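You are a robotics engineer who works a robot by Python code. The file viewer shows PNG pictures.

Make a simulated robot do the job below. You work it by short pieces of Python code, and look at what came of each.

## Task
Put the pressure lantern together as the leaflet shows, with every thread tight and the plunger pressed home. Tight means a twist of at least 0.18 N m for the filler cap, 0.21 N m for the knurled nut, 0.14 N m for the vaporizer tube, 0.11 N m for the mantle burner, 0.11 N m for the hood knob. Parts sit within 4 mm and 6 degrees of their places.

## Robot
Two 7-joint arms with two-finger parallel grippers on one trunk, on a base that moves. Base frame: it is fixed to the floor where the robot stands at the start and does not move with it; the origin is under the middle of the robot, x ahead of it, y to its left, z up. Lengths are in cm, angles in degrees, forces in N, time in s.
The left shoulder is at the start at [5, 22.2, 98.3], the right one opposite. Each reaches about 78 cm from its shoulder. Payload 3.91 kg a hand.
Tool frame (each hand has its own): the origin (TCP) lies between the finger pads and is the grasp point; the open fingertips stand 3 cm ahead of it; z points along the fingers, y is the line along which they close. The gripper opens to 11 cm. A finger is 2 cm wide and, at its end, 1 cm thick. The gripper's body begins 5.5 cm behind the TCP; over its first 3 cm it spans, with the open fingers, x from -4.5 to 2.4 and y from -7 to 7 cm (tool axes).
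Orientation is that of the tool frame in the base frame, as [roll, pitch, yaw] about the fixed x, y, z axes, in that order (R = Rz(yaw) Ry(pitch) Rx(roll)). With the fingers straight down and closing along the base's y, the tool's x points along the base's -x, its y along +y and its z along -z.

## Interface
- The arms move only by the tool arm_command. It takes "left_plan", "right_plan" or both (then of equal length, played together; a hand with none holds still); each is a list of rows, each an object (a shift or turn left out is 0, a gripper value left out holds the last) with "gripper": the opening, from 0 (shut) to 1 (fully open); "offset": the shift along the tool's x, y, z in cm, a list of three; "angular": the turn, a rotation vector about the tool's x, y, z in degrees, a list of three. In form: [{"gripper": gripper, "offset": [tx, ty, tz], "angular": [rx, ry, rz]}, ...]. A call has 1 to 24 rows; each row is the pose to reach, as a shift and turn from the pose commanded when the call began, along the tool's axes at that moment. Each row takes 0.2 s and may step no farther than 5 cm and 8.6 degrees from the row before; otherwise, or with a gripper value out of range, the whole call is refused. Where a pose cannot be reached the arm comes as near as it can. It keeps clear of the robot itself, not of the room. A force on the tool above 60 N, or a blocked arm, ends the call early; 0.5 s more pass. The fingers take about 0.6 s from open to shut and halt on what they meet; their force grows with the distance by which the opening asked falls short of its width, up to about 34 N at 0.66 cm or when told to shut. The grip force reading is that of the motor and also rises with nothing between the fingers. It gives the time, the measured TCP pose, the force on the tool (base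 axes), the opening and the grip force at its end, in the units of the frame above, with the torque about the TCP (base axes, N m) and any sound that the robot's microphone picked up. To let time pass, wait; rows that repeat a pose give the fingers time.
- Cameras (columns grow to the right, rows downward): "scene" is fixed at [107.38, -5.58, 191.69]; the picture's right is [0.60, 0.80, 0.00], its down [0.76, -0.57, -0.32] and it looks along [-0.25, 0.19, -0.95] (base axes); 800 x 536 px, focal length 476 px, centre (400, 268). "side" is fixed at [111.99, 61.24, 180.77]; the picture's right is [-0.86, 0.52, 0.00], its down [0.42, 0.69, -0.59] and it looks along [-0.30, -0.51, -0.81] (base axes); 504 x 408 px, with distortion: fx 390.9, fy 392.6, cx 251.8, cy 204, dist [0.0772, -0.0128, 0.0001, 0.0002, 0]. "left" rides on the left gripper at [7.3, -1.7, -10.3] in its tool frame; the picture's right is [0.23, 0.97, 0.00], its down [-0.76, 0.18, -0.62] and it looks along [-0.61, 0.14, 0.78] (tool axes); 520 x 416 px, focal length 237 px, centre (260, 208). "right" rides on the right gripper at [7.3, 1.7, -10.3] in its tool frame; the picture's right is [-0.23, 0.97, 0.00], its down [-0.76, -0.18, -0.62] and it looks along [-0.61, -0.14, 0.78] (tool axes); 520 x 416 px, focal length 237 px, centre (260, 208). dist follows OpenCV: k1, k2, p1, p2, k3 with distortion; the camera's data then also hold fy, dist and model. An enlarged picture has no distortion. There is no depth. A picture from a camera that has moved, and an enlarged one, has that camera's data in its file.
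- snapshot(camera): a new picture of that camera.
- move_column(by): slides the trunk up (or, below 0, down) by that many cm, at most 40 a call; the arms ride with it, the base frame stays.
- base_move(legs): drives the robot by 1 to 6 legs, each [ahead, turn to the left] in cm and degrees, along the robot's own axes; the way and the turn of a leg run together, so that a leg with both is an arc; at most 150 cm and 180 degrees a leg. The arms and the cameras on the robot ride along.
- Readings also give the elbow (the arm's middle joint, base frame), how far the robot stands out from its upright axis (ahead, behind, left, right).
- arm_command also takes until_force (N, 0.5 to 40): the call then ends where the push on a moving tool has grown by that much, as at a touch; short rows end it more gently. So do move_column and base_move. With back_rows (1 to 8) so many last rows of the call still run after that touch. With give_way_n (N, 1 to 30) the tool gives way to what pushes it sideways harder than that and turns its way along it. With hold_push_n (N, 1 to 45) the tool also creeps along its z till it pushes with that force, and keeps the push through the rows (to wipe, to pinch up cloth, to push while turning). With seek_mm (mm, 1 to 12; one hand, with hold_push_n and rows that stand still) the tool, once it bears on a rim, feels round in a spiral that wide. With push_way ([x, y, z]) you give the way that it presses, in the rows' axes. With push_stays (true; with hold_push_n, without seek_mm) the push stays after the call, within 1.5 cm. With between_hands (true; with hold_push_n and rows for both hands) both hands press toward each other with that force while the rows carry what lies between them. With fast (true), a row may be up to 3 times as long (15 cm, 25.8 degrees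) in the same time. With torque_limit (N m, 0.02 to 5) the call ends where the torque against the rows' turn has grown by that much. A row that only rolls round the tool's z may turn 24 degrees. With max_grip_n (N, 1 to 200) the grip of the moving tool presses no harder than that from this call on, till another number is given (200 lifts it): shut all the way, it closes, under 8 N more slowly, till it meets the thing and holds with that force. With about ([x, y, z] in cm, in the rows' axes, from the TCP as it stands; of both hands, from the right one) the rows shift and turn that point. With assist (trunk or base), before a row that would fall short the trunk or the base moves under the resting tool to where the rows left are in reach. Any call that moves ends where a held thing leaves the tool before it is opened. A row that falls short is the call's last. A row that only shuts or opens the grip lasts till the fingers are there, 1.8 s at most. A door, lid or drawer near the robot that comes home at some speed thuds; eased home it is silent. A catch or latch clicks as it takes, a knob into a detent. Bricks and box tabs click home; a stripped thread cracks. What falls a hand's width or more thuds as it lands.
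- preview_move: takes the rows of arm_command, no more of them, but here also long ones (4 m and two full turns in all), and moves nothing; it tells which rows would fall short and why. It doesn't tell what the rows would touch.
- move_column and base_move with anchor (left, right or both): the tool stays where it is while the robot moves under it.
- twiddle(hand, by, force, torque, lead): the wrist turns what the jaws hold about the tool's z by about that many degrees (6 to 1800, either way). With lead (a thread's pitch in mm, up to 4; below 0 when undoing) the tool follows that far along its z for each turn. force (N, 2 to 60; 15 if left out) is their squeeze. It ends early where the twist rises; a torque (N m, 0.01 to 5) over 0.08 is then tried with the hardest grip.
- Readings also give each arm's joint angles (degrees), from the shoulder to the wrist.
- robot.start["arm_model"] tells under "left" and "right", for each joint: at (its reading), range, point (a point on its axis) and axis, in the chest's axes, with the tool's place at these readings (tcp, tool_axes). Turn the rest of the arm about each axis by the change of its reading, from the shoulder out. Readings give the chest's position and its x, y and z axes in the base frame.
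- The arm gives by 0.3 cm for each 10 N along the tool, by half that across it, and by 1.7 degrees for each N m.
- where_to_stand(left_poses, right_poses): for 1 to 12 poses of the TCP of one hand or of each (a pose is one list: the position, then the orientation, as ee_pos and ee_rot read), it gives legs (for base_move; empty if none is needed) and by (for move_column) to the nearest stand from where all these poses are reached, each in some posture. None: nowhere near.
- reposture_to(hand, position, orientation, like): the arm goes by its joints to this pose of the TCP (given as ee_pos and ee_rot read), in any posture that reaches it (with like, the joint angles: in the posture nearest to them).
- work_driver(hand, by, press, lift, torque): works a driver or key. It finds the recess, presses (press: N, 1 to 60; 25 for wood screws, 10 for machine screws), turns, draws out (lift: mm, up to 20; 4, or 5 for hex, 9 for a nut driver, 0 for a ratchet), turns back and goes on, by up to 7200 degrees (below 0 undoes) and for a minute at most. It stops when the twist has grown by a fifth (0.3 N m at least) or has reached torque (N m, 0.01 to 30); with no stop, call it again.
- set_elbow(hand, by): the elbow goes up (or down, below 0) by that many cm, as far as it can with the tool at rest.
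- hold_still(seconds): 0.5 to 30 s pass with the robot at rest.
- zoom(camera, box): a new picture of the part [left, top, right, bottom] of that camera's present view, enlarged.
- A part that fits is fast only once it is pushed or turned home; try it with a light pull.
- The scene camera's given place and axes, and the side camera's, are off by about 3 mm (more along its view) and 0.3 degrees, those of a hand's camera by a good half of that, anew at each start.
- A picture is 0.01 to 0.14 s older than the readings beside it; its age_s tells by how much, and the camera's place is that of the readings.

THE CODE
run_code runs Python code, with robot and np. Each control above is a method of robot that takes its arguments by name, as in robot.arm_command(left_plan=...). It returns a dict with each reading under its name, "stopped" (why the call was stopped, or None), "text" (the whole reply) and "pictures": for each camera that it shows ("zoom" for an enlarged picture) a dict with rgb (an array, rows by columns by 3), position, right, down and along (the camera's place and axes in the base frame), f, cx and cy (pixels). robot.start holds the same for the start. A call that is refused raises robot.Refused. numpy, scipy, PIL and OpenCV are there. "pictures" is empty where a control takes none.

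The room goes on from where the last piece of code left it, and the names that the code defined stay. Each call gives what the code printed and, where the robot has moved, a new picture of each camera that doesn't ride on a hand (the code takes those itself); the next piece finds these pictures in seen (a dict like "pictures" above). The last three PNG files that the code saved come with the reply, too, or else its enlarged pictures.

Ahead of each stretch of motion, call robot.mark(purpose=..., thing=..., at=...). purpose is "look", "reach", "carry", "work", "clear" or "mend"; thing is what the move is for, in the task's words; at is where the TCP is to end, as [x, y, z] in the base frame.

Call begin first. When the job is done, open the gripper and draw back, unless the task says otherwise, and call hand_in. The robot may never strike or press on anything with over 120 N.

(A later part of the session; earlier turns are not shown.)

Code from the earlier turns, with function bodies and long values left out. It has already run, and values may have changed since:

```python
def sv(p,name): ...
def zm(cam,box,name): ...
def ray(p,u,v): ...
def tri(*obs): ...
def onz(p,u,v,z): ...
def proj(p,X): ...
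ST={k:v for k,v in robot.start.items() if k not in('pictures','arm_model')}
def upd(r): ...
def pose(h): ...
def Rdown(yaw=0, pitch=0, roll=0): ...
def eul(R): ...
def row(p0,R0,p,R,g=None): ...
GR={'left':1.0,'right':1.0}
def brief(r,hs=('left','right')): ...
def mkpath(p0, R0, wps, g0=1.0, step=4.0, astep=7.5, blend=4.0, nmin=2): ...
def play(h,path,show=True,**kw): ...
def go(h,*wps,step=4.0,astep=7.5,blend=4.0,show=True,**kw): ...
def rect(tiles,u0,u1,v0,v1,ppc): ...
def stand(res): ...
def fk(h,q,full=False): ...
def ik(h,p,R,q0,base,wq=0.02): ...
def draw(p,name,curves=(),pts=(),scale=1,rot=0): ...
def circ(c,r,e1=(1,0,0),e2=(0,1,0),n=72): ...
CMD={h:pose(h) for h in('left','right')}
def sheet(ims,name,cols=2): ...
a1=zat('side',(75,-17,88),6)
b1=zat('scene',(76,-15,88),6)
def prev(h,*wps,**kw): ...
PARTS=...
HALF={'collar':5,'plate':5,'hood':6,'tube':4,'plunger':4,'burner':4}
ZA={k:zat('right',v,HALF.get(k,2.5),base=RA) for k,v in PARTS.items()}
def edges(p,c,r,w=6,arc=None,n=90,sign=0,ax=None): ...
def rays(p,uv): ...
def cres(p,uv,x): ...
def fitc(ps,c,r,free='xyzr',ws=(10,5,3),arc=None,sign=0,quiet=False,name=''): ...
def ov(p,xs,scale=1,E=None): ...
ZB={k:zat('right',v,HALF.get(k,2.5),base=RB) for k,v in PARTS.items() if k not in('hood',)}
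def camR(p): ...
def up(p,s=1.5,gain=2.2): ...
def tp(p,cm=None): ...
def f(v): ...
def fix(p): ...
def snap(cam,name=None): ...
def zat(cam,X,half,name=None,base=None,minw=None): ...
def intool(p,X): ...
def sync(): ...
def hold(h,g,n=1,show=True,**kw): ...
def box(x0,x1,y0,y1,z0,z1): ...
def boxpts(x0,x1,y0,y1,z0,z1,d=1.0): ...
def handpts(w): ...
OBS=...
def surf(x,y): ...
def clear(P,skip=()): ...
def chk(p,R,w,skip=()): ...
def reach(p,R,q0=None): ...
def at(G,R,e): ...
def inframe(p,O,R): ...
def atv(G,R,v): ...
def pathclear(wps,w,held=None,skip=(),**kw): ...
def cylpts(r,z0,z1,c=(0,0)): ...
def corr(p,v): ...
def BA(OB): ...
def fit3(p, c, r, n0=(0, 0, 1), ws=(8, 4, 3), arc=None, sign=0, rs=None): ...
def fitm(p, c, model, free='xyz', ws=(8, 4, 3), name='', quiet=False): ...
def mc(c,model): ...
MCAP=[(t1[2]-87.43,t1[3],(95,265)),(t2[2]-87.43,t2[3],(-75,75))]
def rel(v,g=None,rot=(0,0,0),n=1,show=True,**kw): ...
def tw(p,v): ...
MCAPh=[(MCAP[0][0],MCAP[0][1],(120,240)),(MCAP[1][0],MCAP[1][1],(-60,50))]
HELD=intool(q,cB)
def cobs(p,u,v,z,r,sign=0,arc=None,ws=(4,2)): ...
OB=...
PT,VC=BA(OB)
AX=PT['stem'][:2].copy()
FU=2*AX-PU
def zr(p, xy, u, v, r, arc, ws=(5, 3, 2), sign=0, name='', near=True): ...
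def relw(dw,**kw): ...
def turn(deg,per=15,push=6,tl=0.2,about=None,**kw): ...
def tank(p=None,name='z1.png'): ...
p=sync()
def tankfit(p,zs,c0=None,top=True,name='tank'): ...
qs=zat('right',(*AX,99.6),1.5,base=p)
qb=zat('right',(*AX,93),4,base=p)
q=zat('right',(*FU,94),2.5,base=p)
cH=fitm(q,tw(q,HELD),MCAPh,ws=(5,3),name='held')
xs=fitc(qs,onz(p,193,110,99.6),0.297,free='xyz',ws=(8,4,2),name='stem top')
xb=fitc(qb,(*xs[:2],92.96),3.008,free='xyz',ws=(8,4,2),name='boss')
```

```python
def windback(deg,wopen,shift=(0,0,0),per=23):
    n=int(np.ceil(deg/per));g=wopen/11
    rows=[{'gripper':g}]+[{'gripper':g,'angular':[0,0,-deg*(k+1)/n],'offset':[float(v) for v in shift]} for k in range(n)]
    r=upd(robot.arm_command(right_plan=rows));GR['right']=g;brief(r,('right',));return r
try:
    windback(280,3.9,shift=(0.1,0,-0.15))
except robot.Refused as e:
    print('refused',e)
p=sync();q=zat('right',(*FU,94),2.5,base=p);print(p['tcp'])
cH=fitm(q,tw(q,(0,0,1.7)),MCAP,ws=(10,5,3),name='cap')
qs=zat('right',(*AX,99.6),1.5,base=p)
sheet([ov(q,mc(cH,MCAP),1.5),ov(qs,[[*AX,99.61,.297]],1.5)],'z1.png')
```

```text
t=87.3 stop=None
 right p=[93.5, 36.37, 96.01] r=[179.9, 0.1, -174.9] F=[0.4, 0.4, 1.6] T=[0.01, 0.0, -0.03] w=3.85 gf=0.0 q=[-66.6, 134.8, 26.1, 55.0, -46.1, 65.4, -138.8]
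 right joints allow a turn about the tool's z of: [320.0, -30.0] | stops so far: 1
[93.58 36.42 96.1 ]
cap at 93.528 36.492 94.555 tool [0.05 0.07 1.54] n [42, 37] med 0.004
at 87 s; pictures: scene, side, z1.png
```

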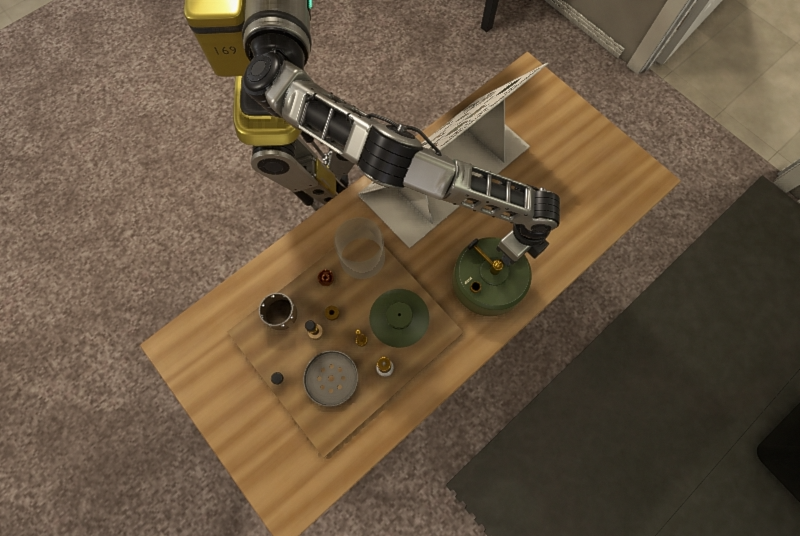

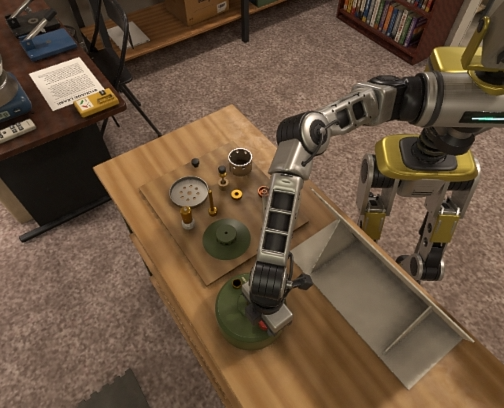

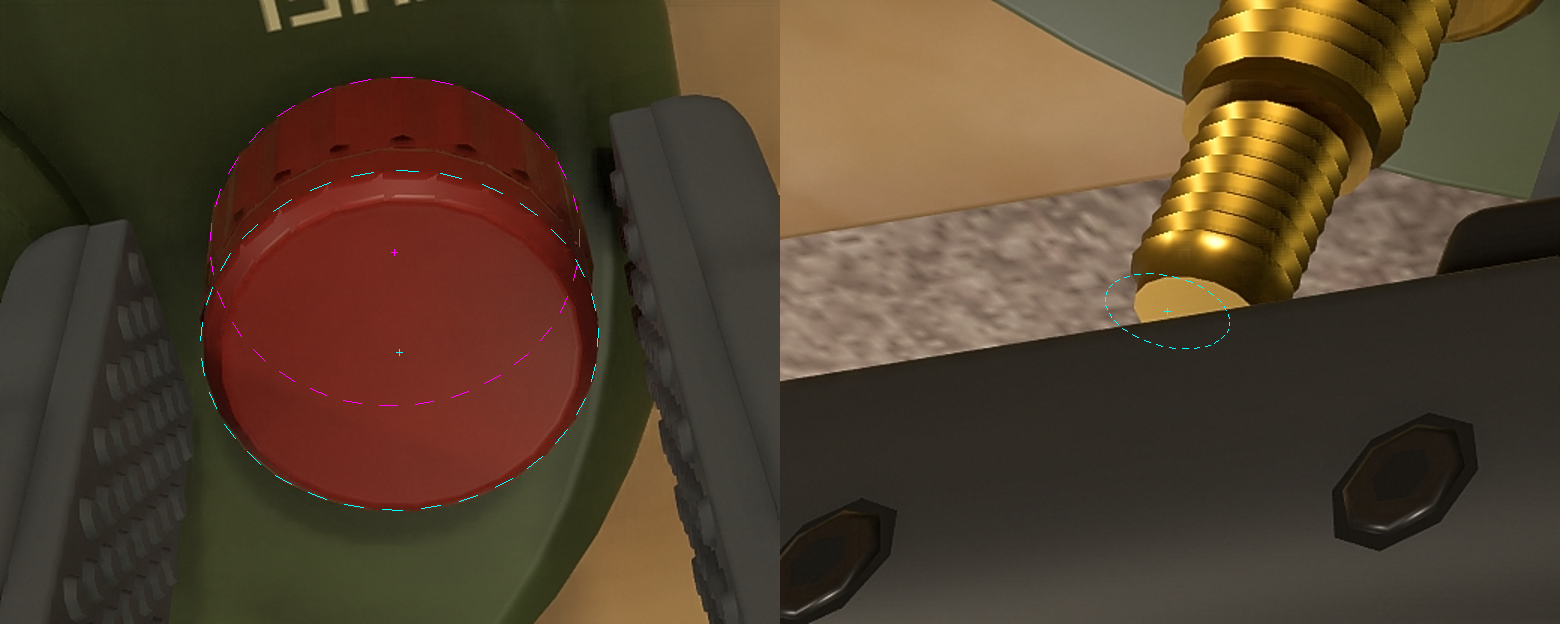

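```python
rel([0.04,0.06,0],g=0.33,show=False)
hold('right',0.0,max_grip_n=12)
r=turn(300,per=17,push=6,tl=0.1)
p=sync();print(p['tcp']);sv(p,'r.png')
```

```text
t=88.9 stop=None
 right p=[93.37, 36.29, 96.14] r=[179.9, 0.0, -174.9] F=[0.1, -0.1, 0.7] T=[0.03, 0.03, 0.01] w=3.05 gf=9.7 q=[-66.6, 134.9, 26.1, 55.1, -46.1, 65.4, -138.4]
 right joints allow a turn about the tool's z of: [320.0, -30.0] | stops so far: 1
t=92.2 stop=stopped in row 14 (right hand): the torque grew by the amount asked; the commanded pose is now the measured one
 right p=[93.42, 36.29, 96.0] r=[-179.6, -0.4, -19.3] F=[-1.0, 0.8, -0.3] T=[-0.01, 0.04, -0.07] w=3.0 gf=9.6 q=[-63.1, 146.4, 0.3, 55.5, -17.5, 58.2, 54.0]
 right joints allow a turn about the tool's z of: [110.0, -230.0] | stops so far: 1 | stopped in row 14 (right hand): the torque grew by the amount asked; the commanded pose is now the measured one
[93.45 36.46 95.97]
at 92 s; pictures: scene, side, r.png
```

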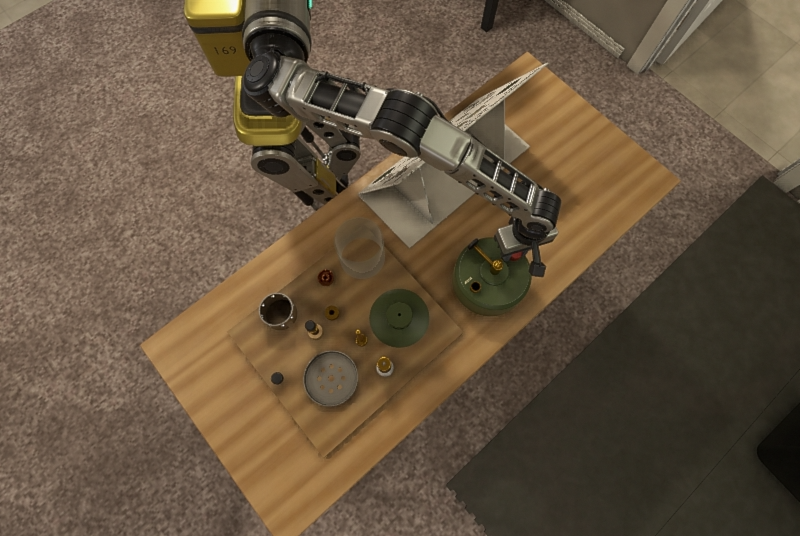

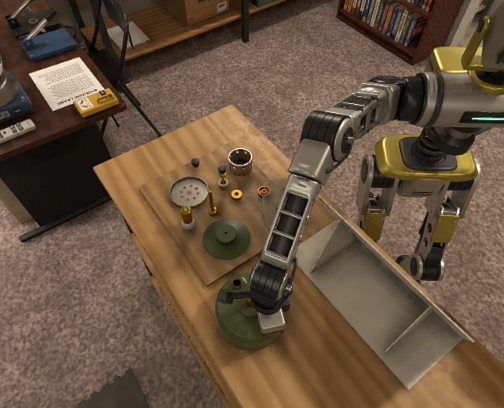

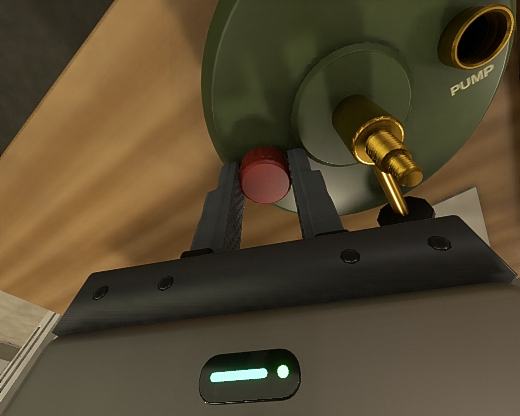

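```python
def nudge(deg,per=2.0,push=15,tl=None,still=3,about=None,**kw):
    n=max(1,int(np.ceil(abs(deg)/per)));rows=[{'angular':[0,0,deg*min(k+1,n)/n]} for k in range(n+still)]
    a={} if about is None else {'about':[float(v) for v in about]}
    if push: a['hold_push_n']=push
    if tl: a['torque_limit']=tl
    r=upd(robot.arm_command(right_plan=rows,**a,**kw))
    known=('time','left_','right_','trunk travel','robot x','stands out','chest ','right joints','stops so')
    print('t=%.1f'%r['time'],'yaw',r['right_ee_rot'][2],'z',r['right_ee_pos'][2],'F',r['right_wrist_force'],'T',r['right_ft_torque'],'w',r['right_gripper_width'],r['right_grip_force'],[l for l in r['text'].split('\n') if not l.startswith(known)])
    return r
T0s=zat('scene',(*AX,93),9)
r=nudge(5,tl=0.4,max_grip_n=26)
print(r['text'][-600:])
```

```text
t=93.6 yaw -24.0 z 95.99 F [-5.7, -2.9, 16.9] T [-0.11, 0.14, 0.03] w 2.98 23.1 []
]
right_wrist_force: [-5.7, -2.9, 16.9]
right_mean force: [-3.98, -1.52, 14.97]
right_ft_torque: [-0.11, 0.14, 0.03]
right_gripper_width: 2.98
right_grip_force: 23.1
right_joint angles: [-64.1, 146.8, 0.0, 54.1, -16.2, 58.8, 58.0]
right_elbow: [71.85, 22.26, 127.78]
right joints allow a turn about the tool's z of: [110.0, -240.0]
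trunk travel left (down, up): [-43.0, 5.2]
robot x, y, heading: [24.04, 20.59, 56.4]
stands out: [57.7, 29.3, 54.9, 58.7]
chest position: [24.02, 20.37, 118.82]
chest axes: [[0.5586, 0.8294, 0.0021], [-0.8294, 0.5586, -0.0017], [-0.0025, -0.0008, 1.0]]
stops so far: 1
at 94 s; pictures: scene, side, 294_zoom.png
```

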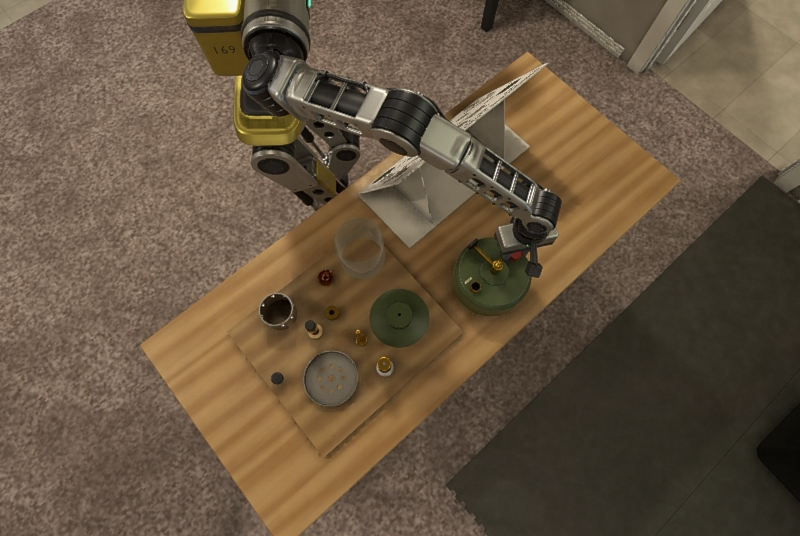

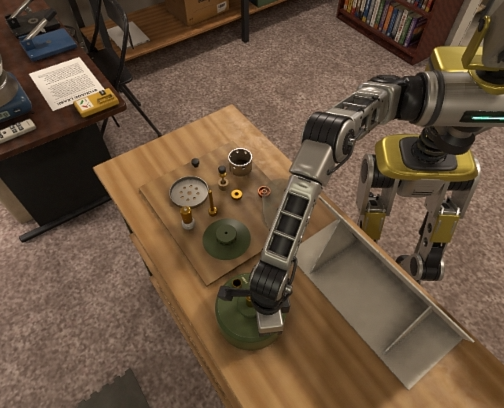

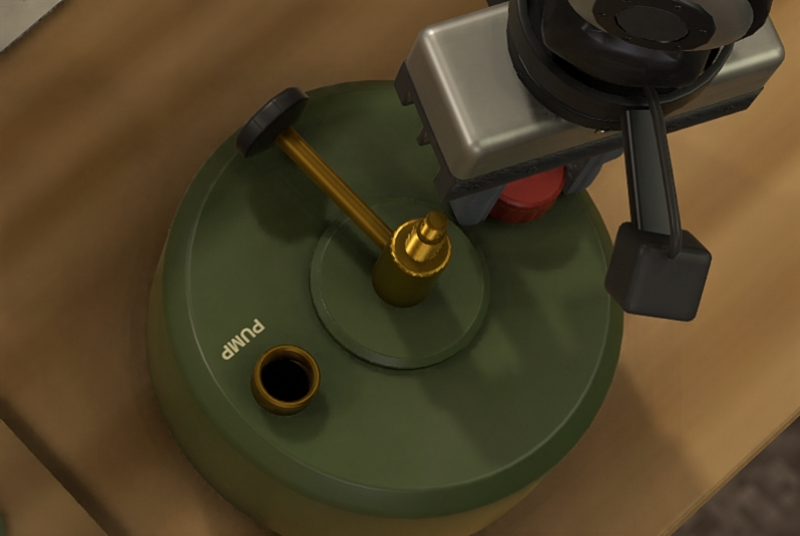

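```python
r=nudge(20,per=4,tl=0.22,push=12)
if not r['stopped'] and r['right_ft_torque'][2]<0.12:
    r=nudge(30,per=4,tl=0.22-max(0,r['right_ft_torque'][2]),push=12)
p=sync();sv(p,'r.png')
```

```text
t=95.4 yaw -43.9 z 95.98 F [-2.2, -3.2, 12.0] T [-0.24, 0.22, 0.02] w 2.98 23.7 []
t=97.8 yaw -73.9 z 95.96 F [-4.1, -2.4, 10.9] T [-0.04, 0.11, 0.07] w 2.98 23.5 []
at 98 s; pictures: scene, side, r.png
```

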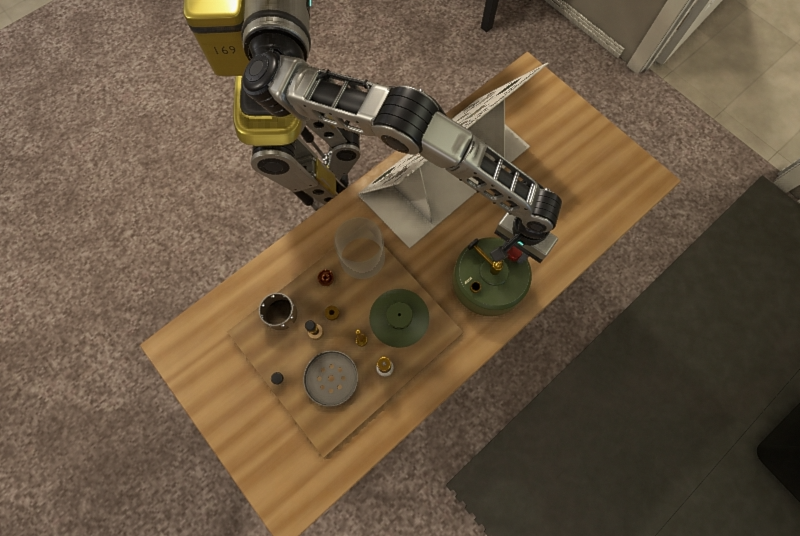

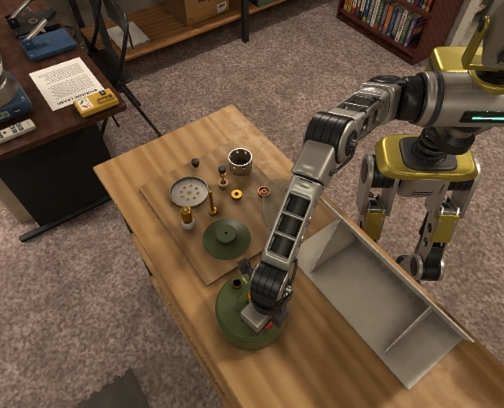

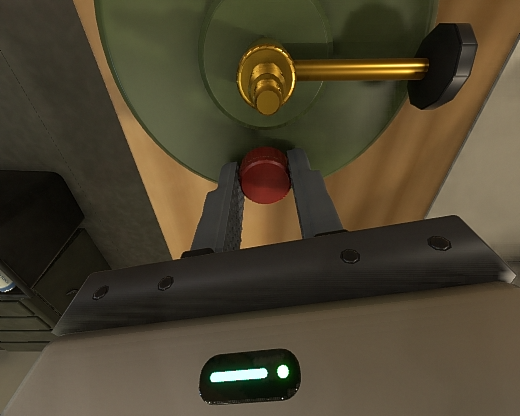

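```python
r=nudge(20,per=4,tl=0.2,push=12)
print(ST['right_joint angles'])
```

```text
t=99.6 yaw -94.1 z 95.95 F [-4.9, -2.5, 12.3] T [-0.08, 0.15, 0.03] w 2.98 23.8 []
[-63.9, 147.8, -1.9, 54.5, -14.2, 58.3, 127.4]
at 100 s; pictures: scene, side
```

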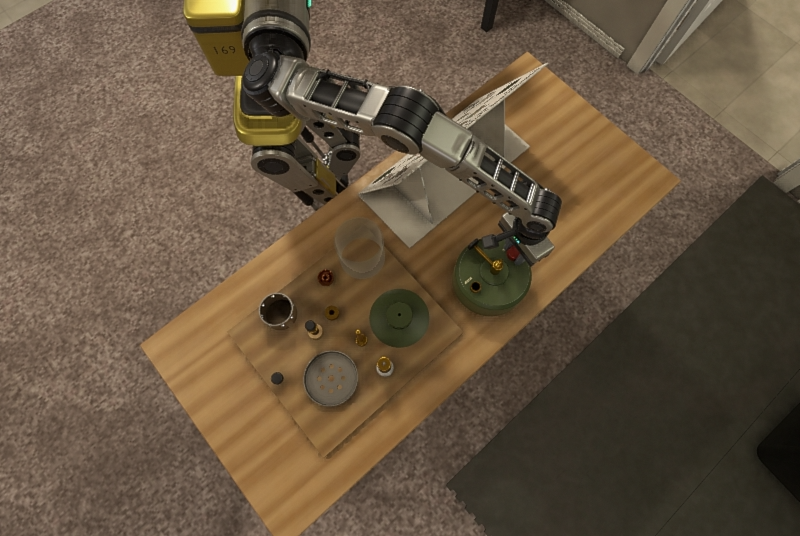

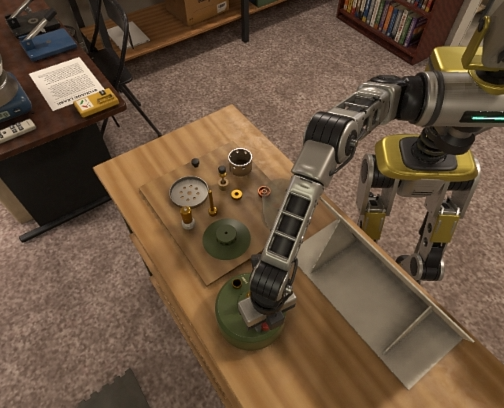

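```python
p=sync()
qs=zat('right',(*AX,99.6),1.5,base=p);q=zat('right',(*FU,94),2.5,base=p)
cH=fitm(q,tw(q,(0,0,1.55)),MCAPh,ws=(8,5,3),name='held')
xs=fitc(qs,tw(qs,(5.87,-0.9,-3.66)),0.297,free='xyz',ws=(25,12,6,2),name='stem top');print(intool(qs,xs),'cap top',99.61-(xs[2]-cH[2]))
sheet([ov(qs,[xs],1.5),ov(q,mc(cH,MCAP),1.5)],'z1.png')
```

```text
held at 93.542 36.570 94.468 tool [-0.07 -0.01  1.49] n [30, 27] med 0.004
stem top x 93.889 y 30.744 z 99.656 r 0.297 n [90] med 0.001
[ 5.72 -0.81 -3.68] cap top 94.42226457029433
at 100 s; pictures: z1.png
```

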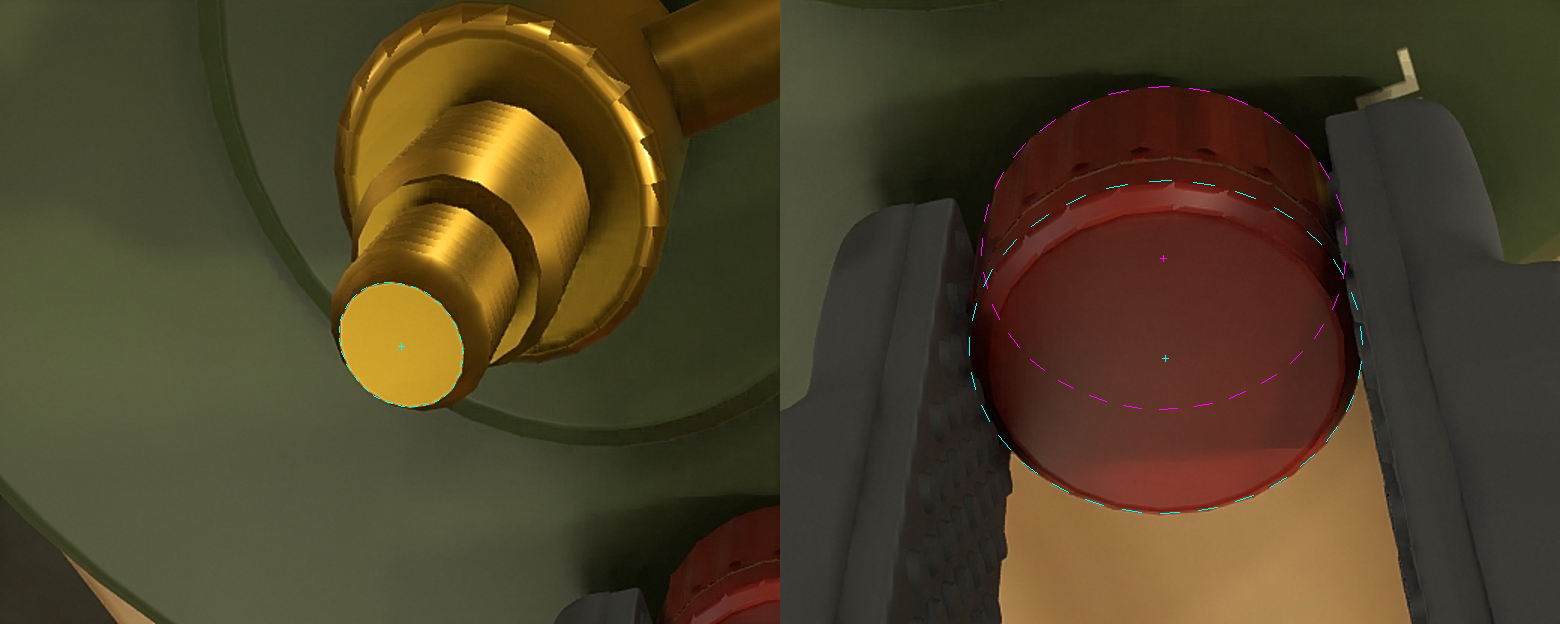

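```python
r=rel([0,0,-0.5],n=2)
r=upd(robot.twiddle(hand='right',by=900,force=12,lead=1.5));brief(r,('right',))
GR['right']=ST['right_gripper_width']/11
p=sync();sv(p,'r.png')
```

```text
t=100.4 stop=None
 right p=[93.42, 36.29, 95.95] r=[-179.5, -0.1, -94.1] F=[-2.8, -2.0, 2.7] T=[-0.04, 0.14, 0.05] w=2.98 gf=22.9 q=[-63.5, 145.2, 3.2, 55.1, -21.2, 58.9, 130.8]
 right joints allow a turn about the tool's z of: [40.0, -310.0] | stops so far: 1
t=141.9 stop=the grip shut on nothing
 right p=[93.55, 36.41, 95.83] r=[179.5, -0.9, 62.2] F=[-0.5, 0.1, -0.8] T=[0.0, -0.03, -0.01] w=0.0 gf=6.7 q=[-66.1, 135.5, 23.9, 55.8, -44.5, 63.3, -15.9]
 stops so far: 1 | fingers rolled: 21.0 | strokes: 1 | stopped: the grip shut on nothing
at 142 s; pictures: scene, side, r.png
```

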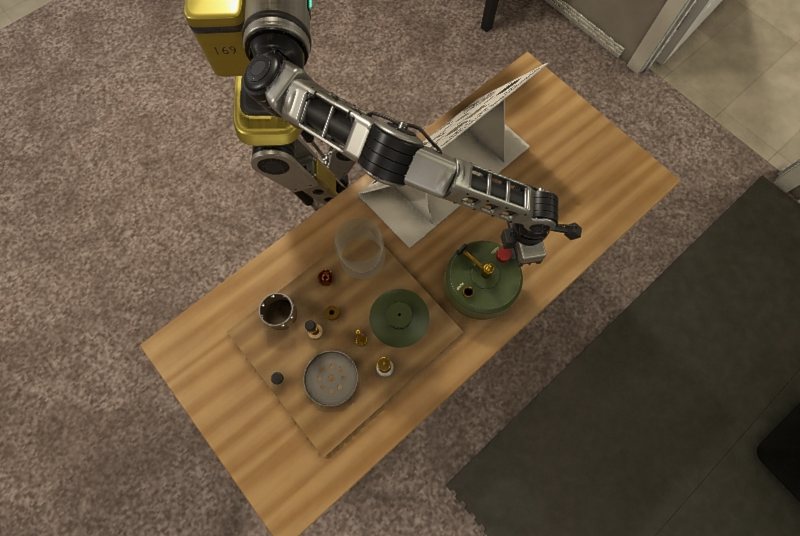

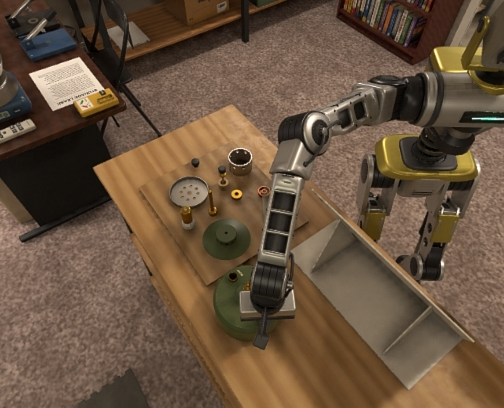

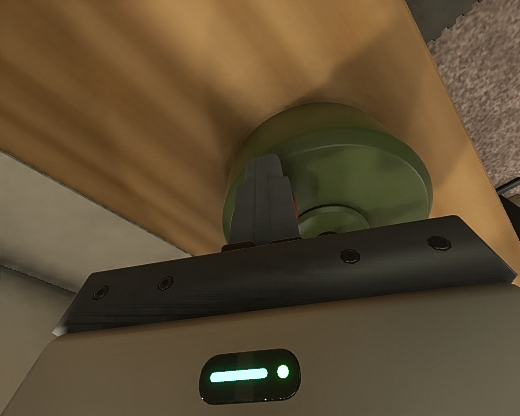

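```python
print(r['text'])
T1s=zat('scene',(93,29,93),10);T1d=zat('side',(93,29,93),10);q=zat('right',(93,33,93),6,base=p)
sheet([T1s,T1d,up(q,1.3,1.5)],'z1.png')
```

```text
time: 141.9
left_ee_pos: [19.23, 72.18, 136.42]
left_ee_rot: [180.0, 50.0, -109.1]
left_wrist_force: [0.0, -0.4, -0.2]
left_mean force: [-0.12, 0.06, 0.0]
left_ft_torque: [0.0, 0.01, 0.0]
left_gripper_width: 10.98
left_grip_force: 0.0
left_joint angles: [155.8, 64.0, -103.3, 109.5, -90.6, 97.2, -126.1]
left_elbow: [-9.22, 57.03, 132.24]
right_ee_pos: [93.55, 36.41, 95.83]
right_ee_rot: [179.5, -0.9, 62.2]
right_wrist_force: [-0.5, 0.1, -0.8]
right_mean force: [-0.01, 0.24, -0.03]
right_ft_torque: [0.0, -0.03, -0.01]
right_gripper_width: 0.0
right_grip_force: 6.7
right_joint angles: [-66.1, 135.5, 23.9, 55.8, -44.5, 63.3, -15.9]
right_elbow: [74.0, 18.29, 126.0]
trunk travel left (down, up): [-43.1, 5.2]
robot x, y, heading: [24.05, 20.6, 56.4]
stands out: [61.9, 29.3, 54.7, 54.4]
chest position: [24.26, 20.4, 118.95]
chest axes: [[0.5585, 0.8295, 0.0], [-0.8295, 0.5585, 0.0], [0.0, 0.0, 1.0]]
stops so far: 1
fingers rolled: 21.0
strokes: 1
stopped: the grip shut on nothing
at 142 s; pictures: z1.png
```

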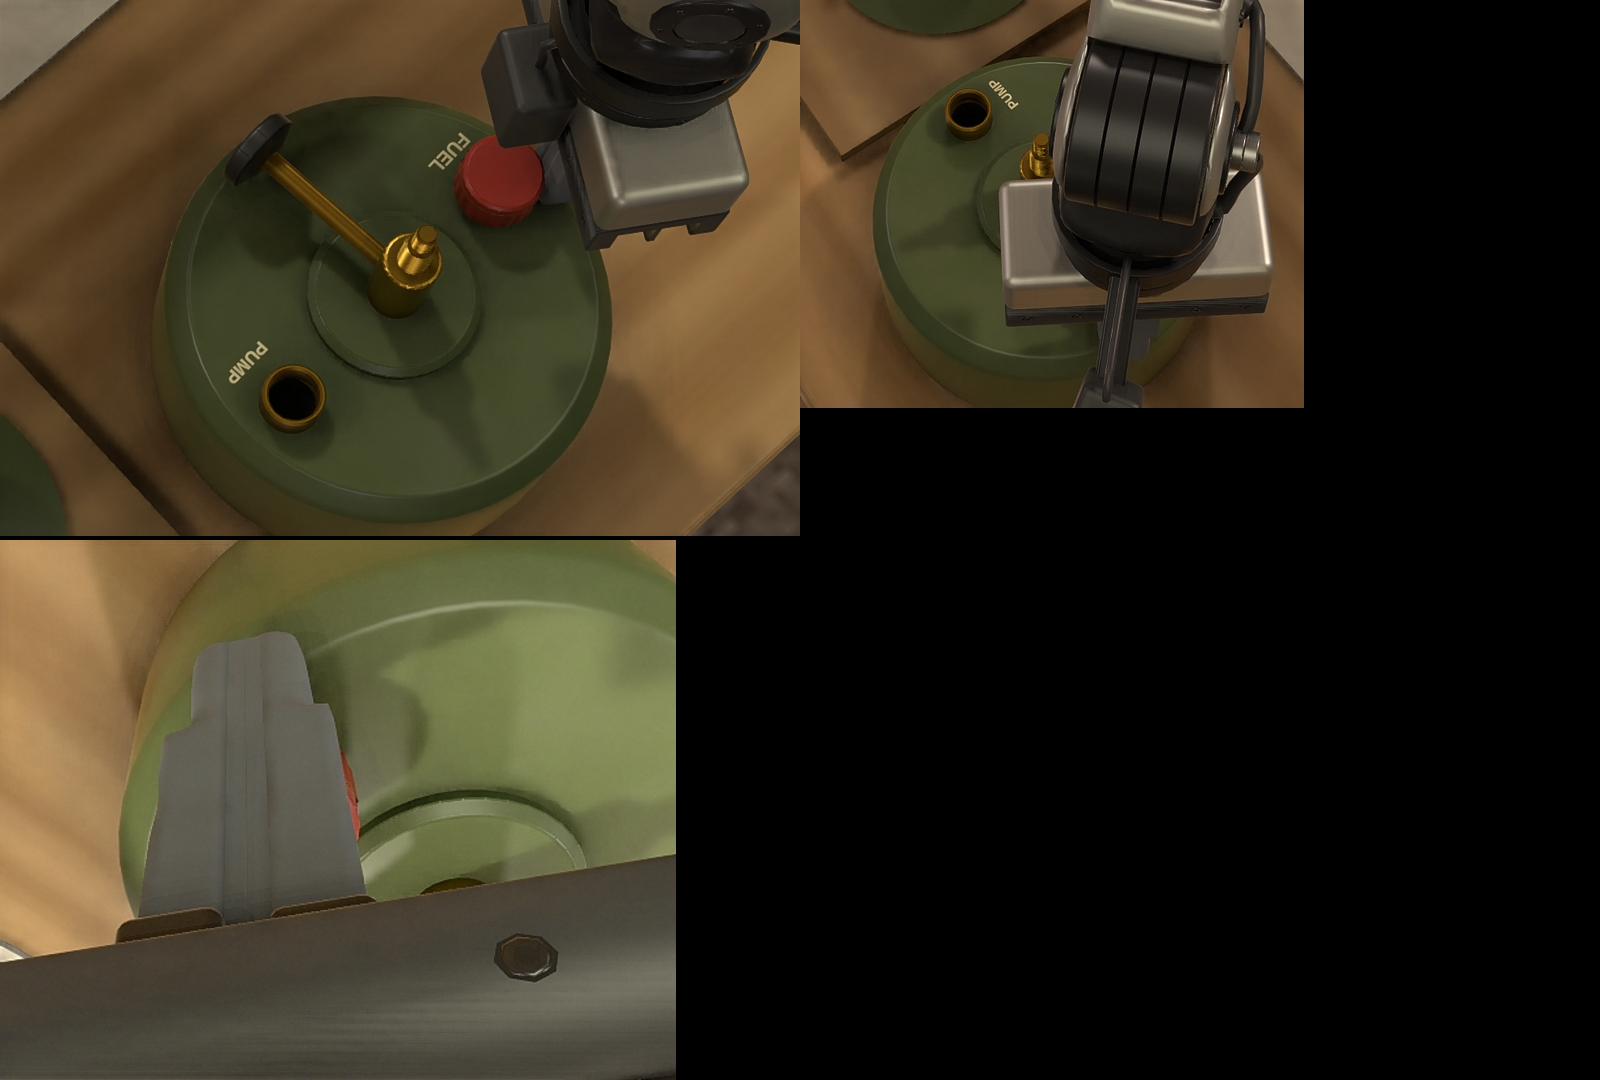

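```python
def fc_(p,cam): return corr(p,VC[cam])
c1=fc_(T1s,'scene')
AX=onz(c1,427,233,99.61)[:2];PU=onz(c1,293,396,93.58)[:2];FU=2*AX-PU;print(AX,PU,FU,onz(c1,500,174,94.4),np.degrees(np.arctan2(*(AX-PU)[::-1])))
def settank():
    OBS.update(tank=(*AX,8.4,92.4),stem=(*AX,1.1,99.7),pump=(*PU,1.3,93.6),capon=(*FU,1.6,94.5))
    u=(AX-PU)/np.linalg.norm(AX-PU);OBS['valve']=(*(AX+7.3*np.array([-u[1],u[0]])),1.6,96.5)
settank()
robot.mark(purpose='clear',thing='filler cap',at=[93.5,36.4,98.3])
r=upd(robot.move_column(by=2.5));brief(r,('right',))
GR['right']=0;sync();p0,R0=CMD['right']
Rp=Rdown(-50)
wps=[(p0+[0,0,6.5],Rdown(-112),0.2),((91,24,106),Rdown(-90),0.4),((84,2,104),Rdown(-58),0.4),((80.2,-8.3,102),Rp,0.38)]
print(pathclear(wps,4.2))
if prev('right',*wps):
    robot.mark(purpose='reach',thing='plunger',at=[80.2,-8.3,95.6])
    go('right',*wps);print(ST['right_elbow'],ST['chest position'])
    p=sync();VP1=p;Pq=zat('right',(80.2,-8.3,91.5),3.5,base=p);sheet([p,Pq],'z1.png')
```

```text
[93.31 28.55] [94.26 22.74] [92.35 34.37] [92.38 34.17 94.4 ] 99.35336391158197
t=143.0 stop=None
 right p=[93.57, 36.41, 98.29] r=[179.5, -0.9, 62.2] F=[0.6, 0.9, -0.3] T=[-0.02, 0.0, 0.0] w=0.0 gf=7.3 q=[-66.1, 135.5, 23.9, 55.7, -44.5, 63.4, -15.9]
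 stops so far: 1
(2.8, 'stem', array([ 92. ,  29.3, 105.5]))
15 rows: every row is in reach
t=146.4 stop=None
 right p=[80.19, -8.27, 102.27] r=[179.8, 0.0, 130.1] F=[-0.1, 0.1, 0.3] T=[0.01, 0.03, -0.03] w=4.17 gf=0.1 q=[45.6, 137.0, -87.0, 101.1, -60.5, 57.9, -117.5]
 right joints allow a turn about the tool's z of: [360.0, -60.0] | stops so far: 1
[55.48, -11.81, 135.88] [24.24, 20.44, 121.41]
at 146 s; pictures: scene, side, z1.png
```

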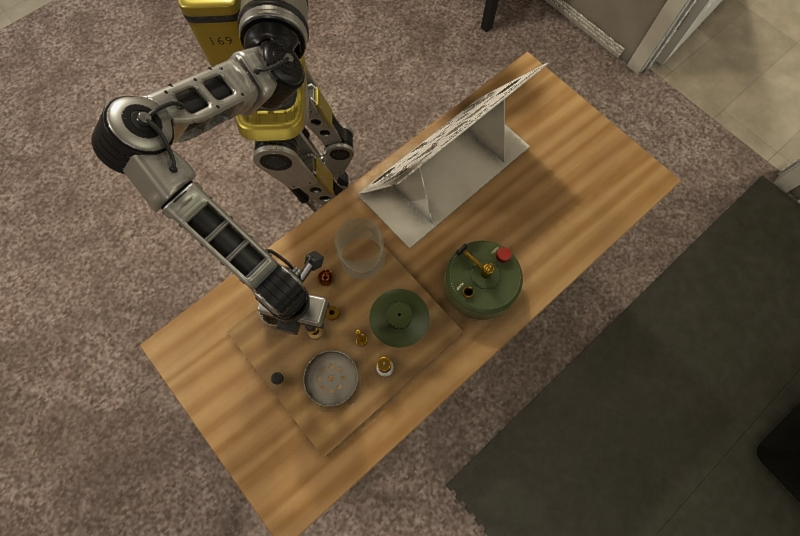

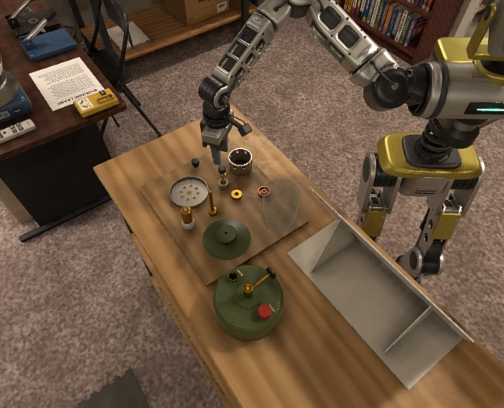

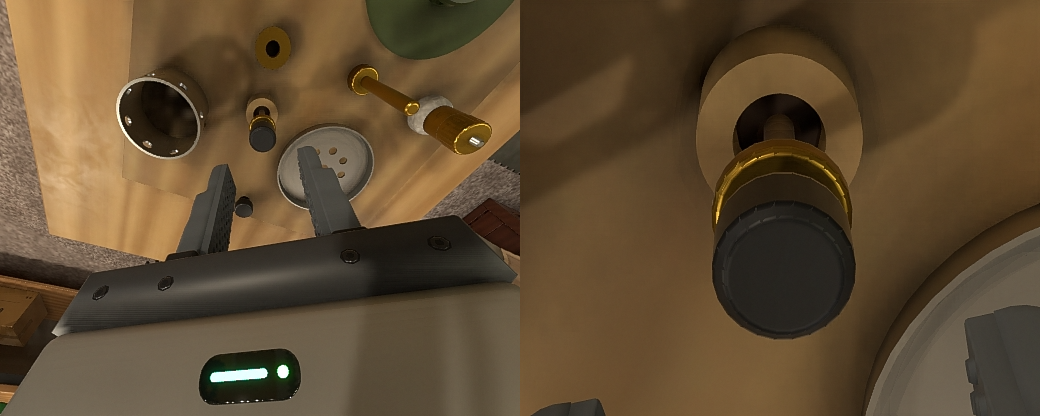

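```python
ZP={k:zat('right',v,HALF.get(k,2.5),base=VP1) for k,v in PARTS.items() if k in('collar','nut','tube','burner','knob')}
r=upd(robot.set_elbow(hand='right',by=-15.5));brief(r,('right',));print(ST['right_elbow'])
p=sync();VP2=p;Pq2=zat('right',(80.2,-8.3,91.5),3.5,base=p)
sheet([Pq2,*ZP.values()],'z1.png',3)
```

```text
t=148.3 stop=None
 right p=[80.28, -8.2, 102.19] r=[-180.0, 0.2, 129.9] F=[0.1, -0.5, -0.1] T=[-0.02, 0.01, 0.05] w=4.17 gf=0.1 q=[93.0, 136.0, -90.8, 101.1, -91.9, 91.7, -108.8]
 stops so far: 1
[52.61, -16.43, 120.26]
at 148 s; pictures: scene, side, z1.png
```

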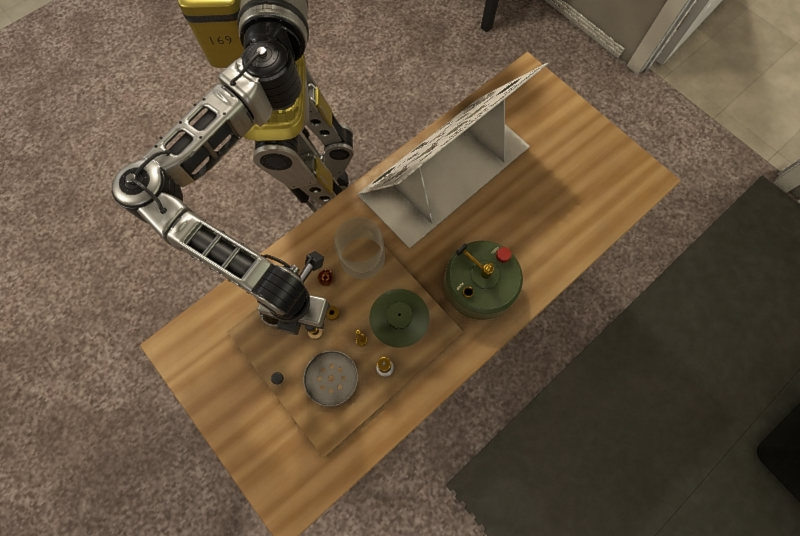

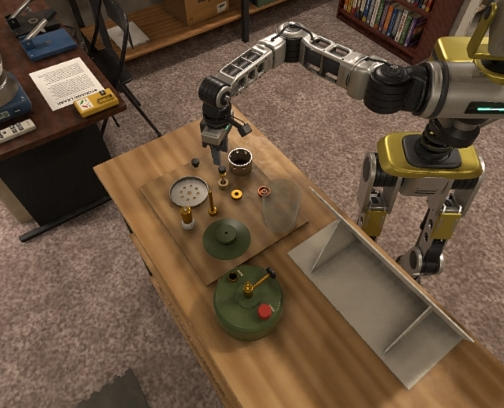

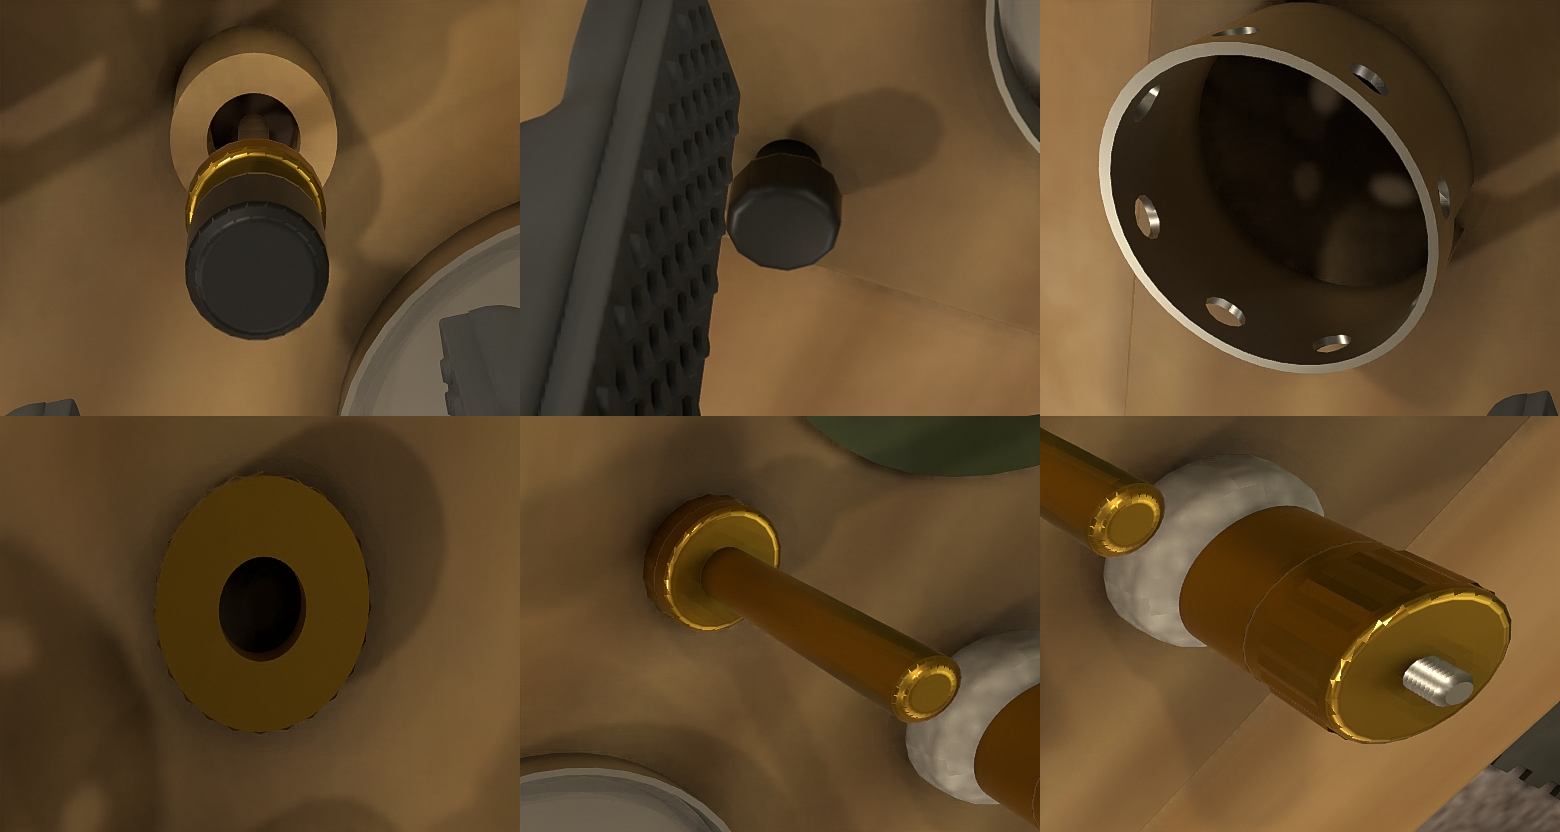

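```python
def cc_(p,u,v,z,r,**kw): return proj(p,fitc(p,onz(p,u,v,z),r,free='xyr',quiet=True,**kw)[:3])
OB+=[('plg','P1',Pq,264,271),('plg','A',ZA['plunger'],254,289),('plg','side',a1,233,264),('plg','scene',b1,583,219),
('knob','P1',ZP['knob'],265,228),('knob','side',a1,73,221),('nut','P1',ZP['nut'],262,193),('tube','P1',ZP['tube'],412,276),('stud','P1',ZP['burner'],420,276),
('hold','P1',Pq,*cc_(Pq,258,138,87.9,.85,arc=(-100,100),ws=(5,3))),('hold','A',ZA['plunger'],*cc_(ZA['plunger'],286,145,87.9,.85,arc=(-100,100),ws=(5,3))),('hold','B',ZB['plunger'],*cc_(ZB['plunger'],283,161,87.9,.85,arc=(-130,130),ws=(5,3)))]
for nm,pp in(('A',ZA['collar']),('B',ZB['collar']),('P1',ZP['collar'])):
    OB.append(('collar',nm,pp,*proj(pp,fitc(pp,(71.84,-12.35,91.0),3.42,free='xyr',sign=1,ws=(14,8,4),name='collar '+nm)[:3])))
PT,VC=BA(OB)
cB_=corr(ZB['plunger'],VC['B']);cA_=corr(ZA['plunger'],VC['A']);cP_=corr(Pq,VC['P1']);cD_=corr(a1,VC['side'])
pl=PT['plg']
mod=[[*pl[:2],pl[2],.93],[*pl[:2],pl[2]-.12,1.08],[*pl[:2],pl[2]-1.6,1.08],[*pl[:2],pl[2]-2.2,1.15],[*pl[:2],pl[2]-2.7,1.15],[*PT['hold'],.85]]
sheet([ov(c_,mod,1.5) for c_ in(cB_,cA_,cP_,cD_)],'z1.png')
```

```text
collar A x 71.830 y -12.387 z 91.000 r 3.414 n [90] med 0.002
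collar B x 71.888 y -12.377 z 91.000 r 3.394 n [58] med 0.002
collar P1 x 71.840 y -12.244 z 91.000 r 3.407 n [90] med 0.002
cap [ 78.71 -21.34  87.39] [0.06 0.08 0.13]
collar [ 71.83 -12.37  90.84] [0.05 0.05 0.09]
fuel [93.45 36.38 93.49] [0.06 0.05 0.12]
hold [80.26 -8.31 88.04] [0.05 0.05 0.09]
hood [88.54  8.61 89.03] [0.05 0.05 0.06]
knob [ 83.74 -20.39  88.15] [0.06 0.12 0.15]
nut [78.65 -2.99 87.02] [0.05 0.05 0.11]
plate [ 90.46 -11.26  86.12] [0.06 0.06 0.07]
plg [80.23 -8.26 94.42] [0.05 0.05 0.09]
pump [94.31 24.77 93.57] [0.05 0.06 0.08]
stem [93.87 30.6  99.61] [0.06 0.05 0.07]
str [ 72.05 -19.66  89.48] [0.06 0.07 0.11]
stud [95.75 -0.66 94.78] [0.06 0.05 0.06]
tube [87.73 -1.23 96.29] [0.05 0.05 0.07]
0 [-0.02 -0.01 -0.02 -0.03  0.13 -0.06]
A [ 0.01  0.08  0.08  0.12 -0.01  0.03]
B [-0.09 -0.01  0.07 -0.02  0.01  0.09]
C1 [ 0.02 -0.01 -0.02  0.   -0.03 -0.1 ]
P1 [ 0.04 -0.05  0.01  0.03 -0.02 -0.06]
TA [ 0.03  0.   -0.1   0.07 -0.03  0.11]
TC [-0.    0.01 -0.01  0.08  0.03 -0.01]
scene [-0.15  0.27 -0.02  0.05 -0.01  0.25]
side [ 0.03 -0.19  0.02  0.09 -0.08 -0.15]
[ 0.1  0.   0.2  0.2  0.6  0.1 -0.6  0.2 -0.3 -0.5  0.7  0.1 -0.7  0.2  0.3 -0.4  0.3  0.5 -0.1 -0.9  0.2  0.   0.8 -0.3 -0.   0.8 -0.3  0.3 -0.4 -0.  -1.
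  0.2 -0.  -0.2 -0.6  1.  -0.7 -0.3  0.2  1.6 -0.3  0.4  0.8  0.3 -0.2 -2.6 -0.2  0.3  0.4 -0.2 -0.1 -0.5  0.6 -2.2 -0.2 -0.  -0.1  0.3  0.1  0.9  0.8 -0.2
  0.1 -0.2 -0.7 -0.3 -0.4  0.  -0.2  0.6  0.2 -0.2 -0.3  0.2 -0.2 -0.1  0.3 -0.  -0.1  0.1 -0.3  1.7  0.5 -0.6  0.7  0.3  0.3 -0.1  0.  -0.1 -0.1 -0.2  0.7
 -0.9 -0.2 -0.8 -0.4  0.4  0.5  0.1 -0.4 -0.  -0.  -0.2  0.4  0.1 -0.2 -0.3 -0.2  0.4]
at 148 s; pictures: z1.png
```

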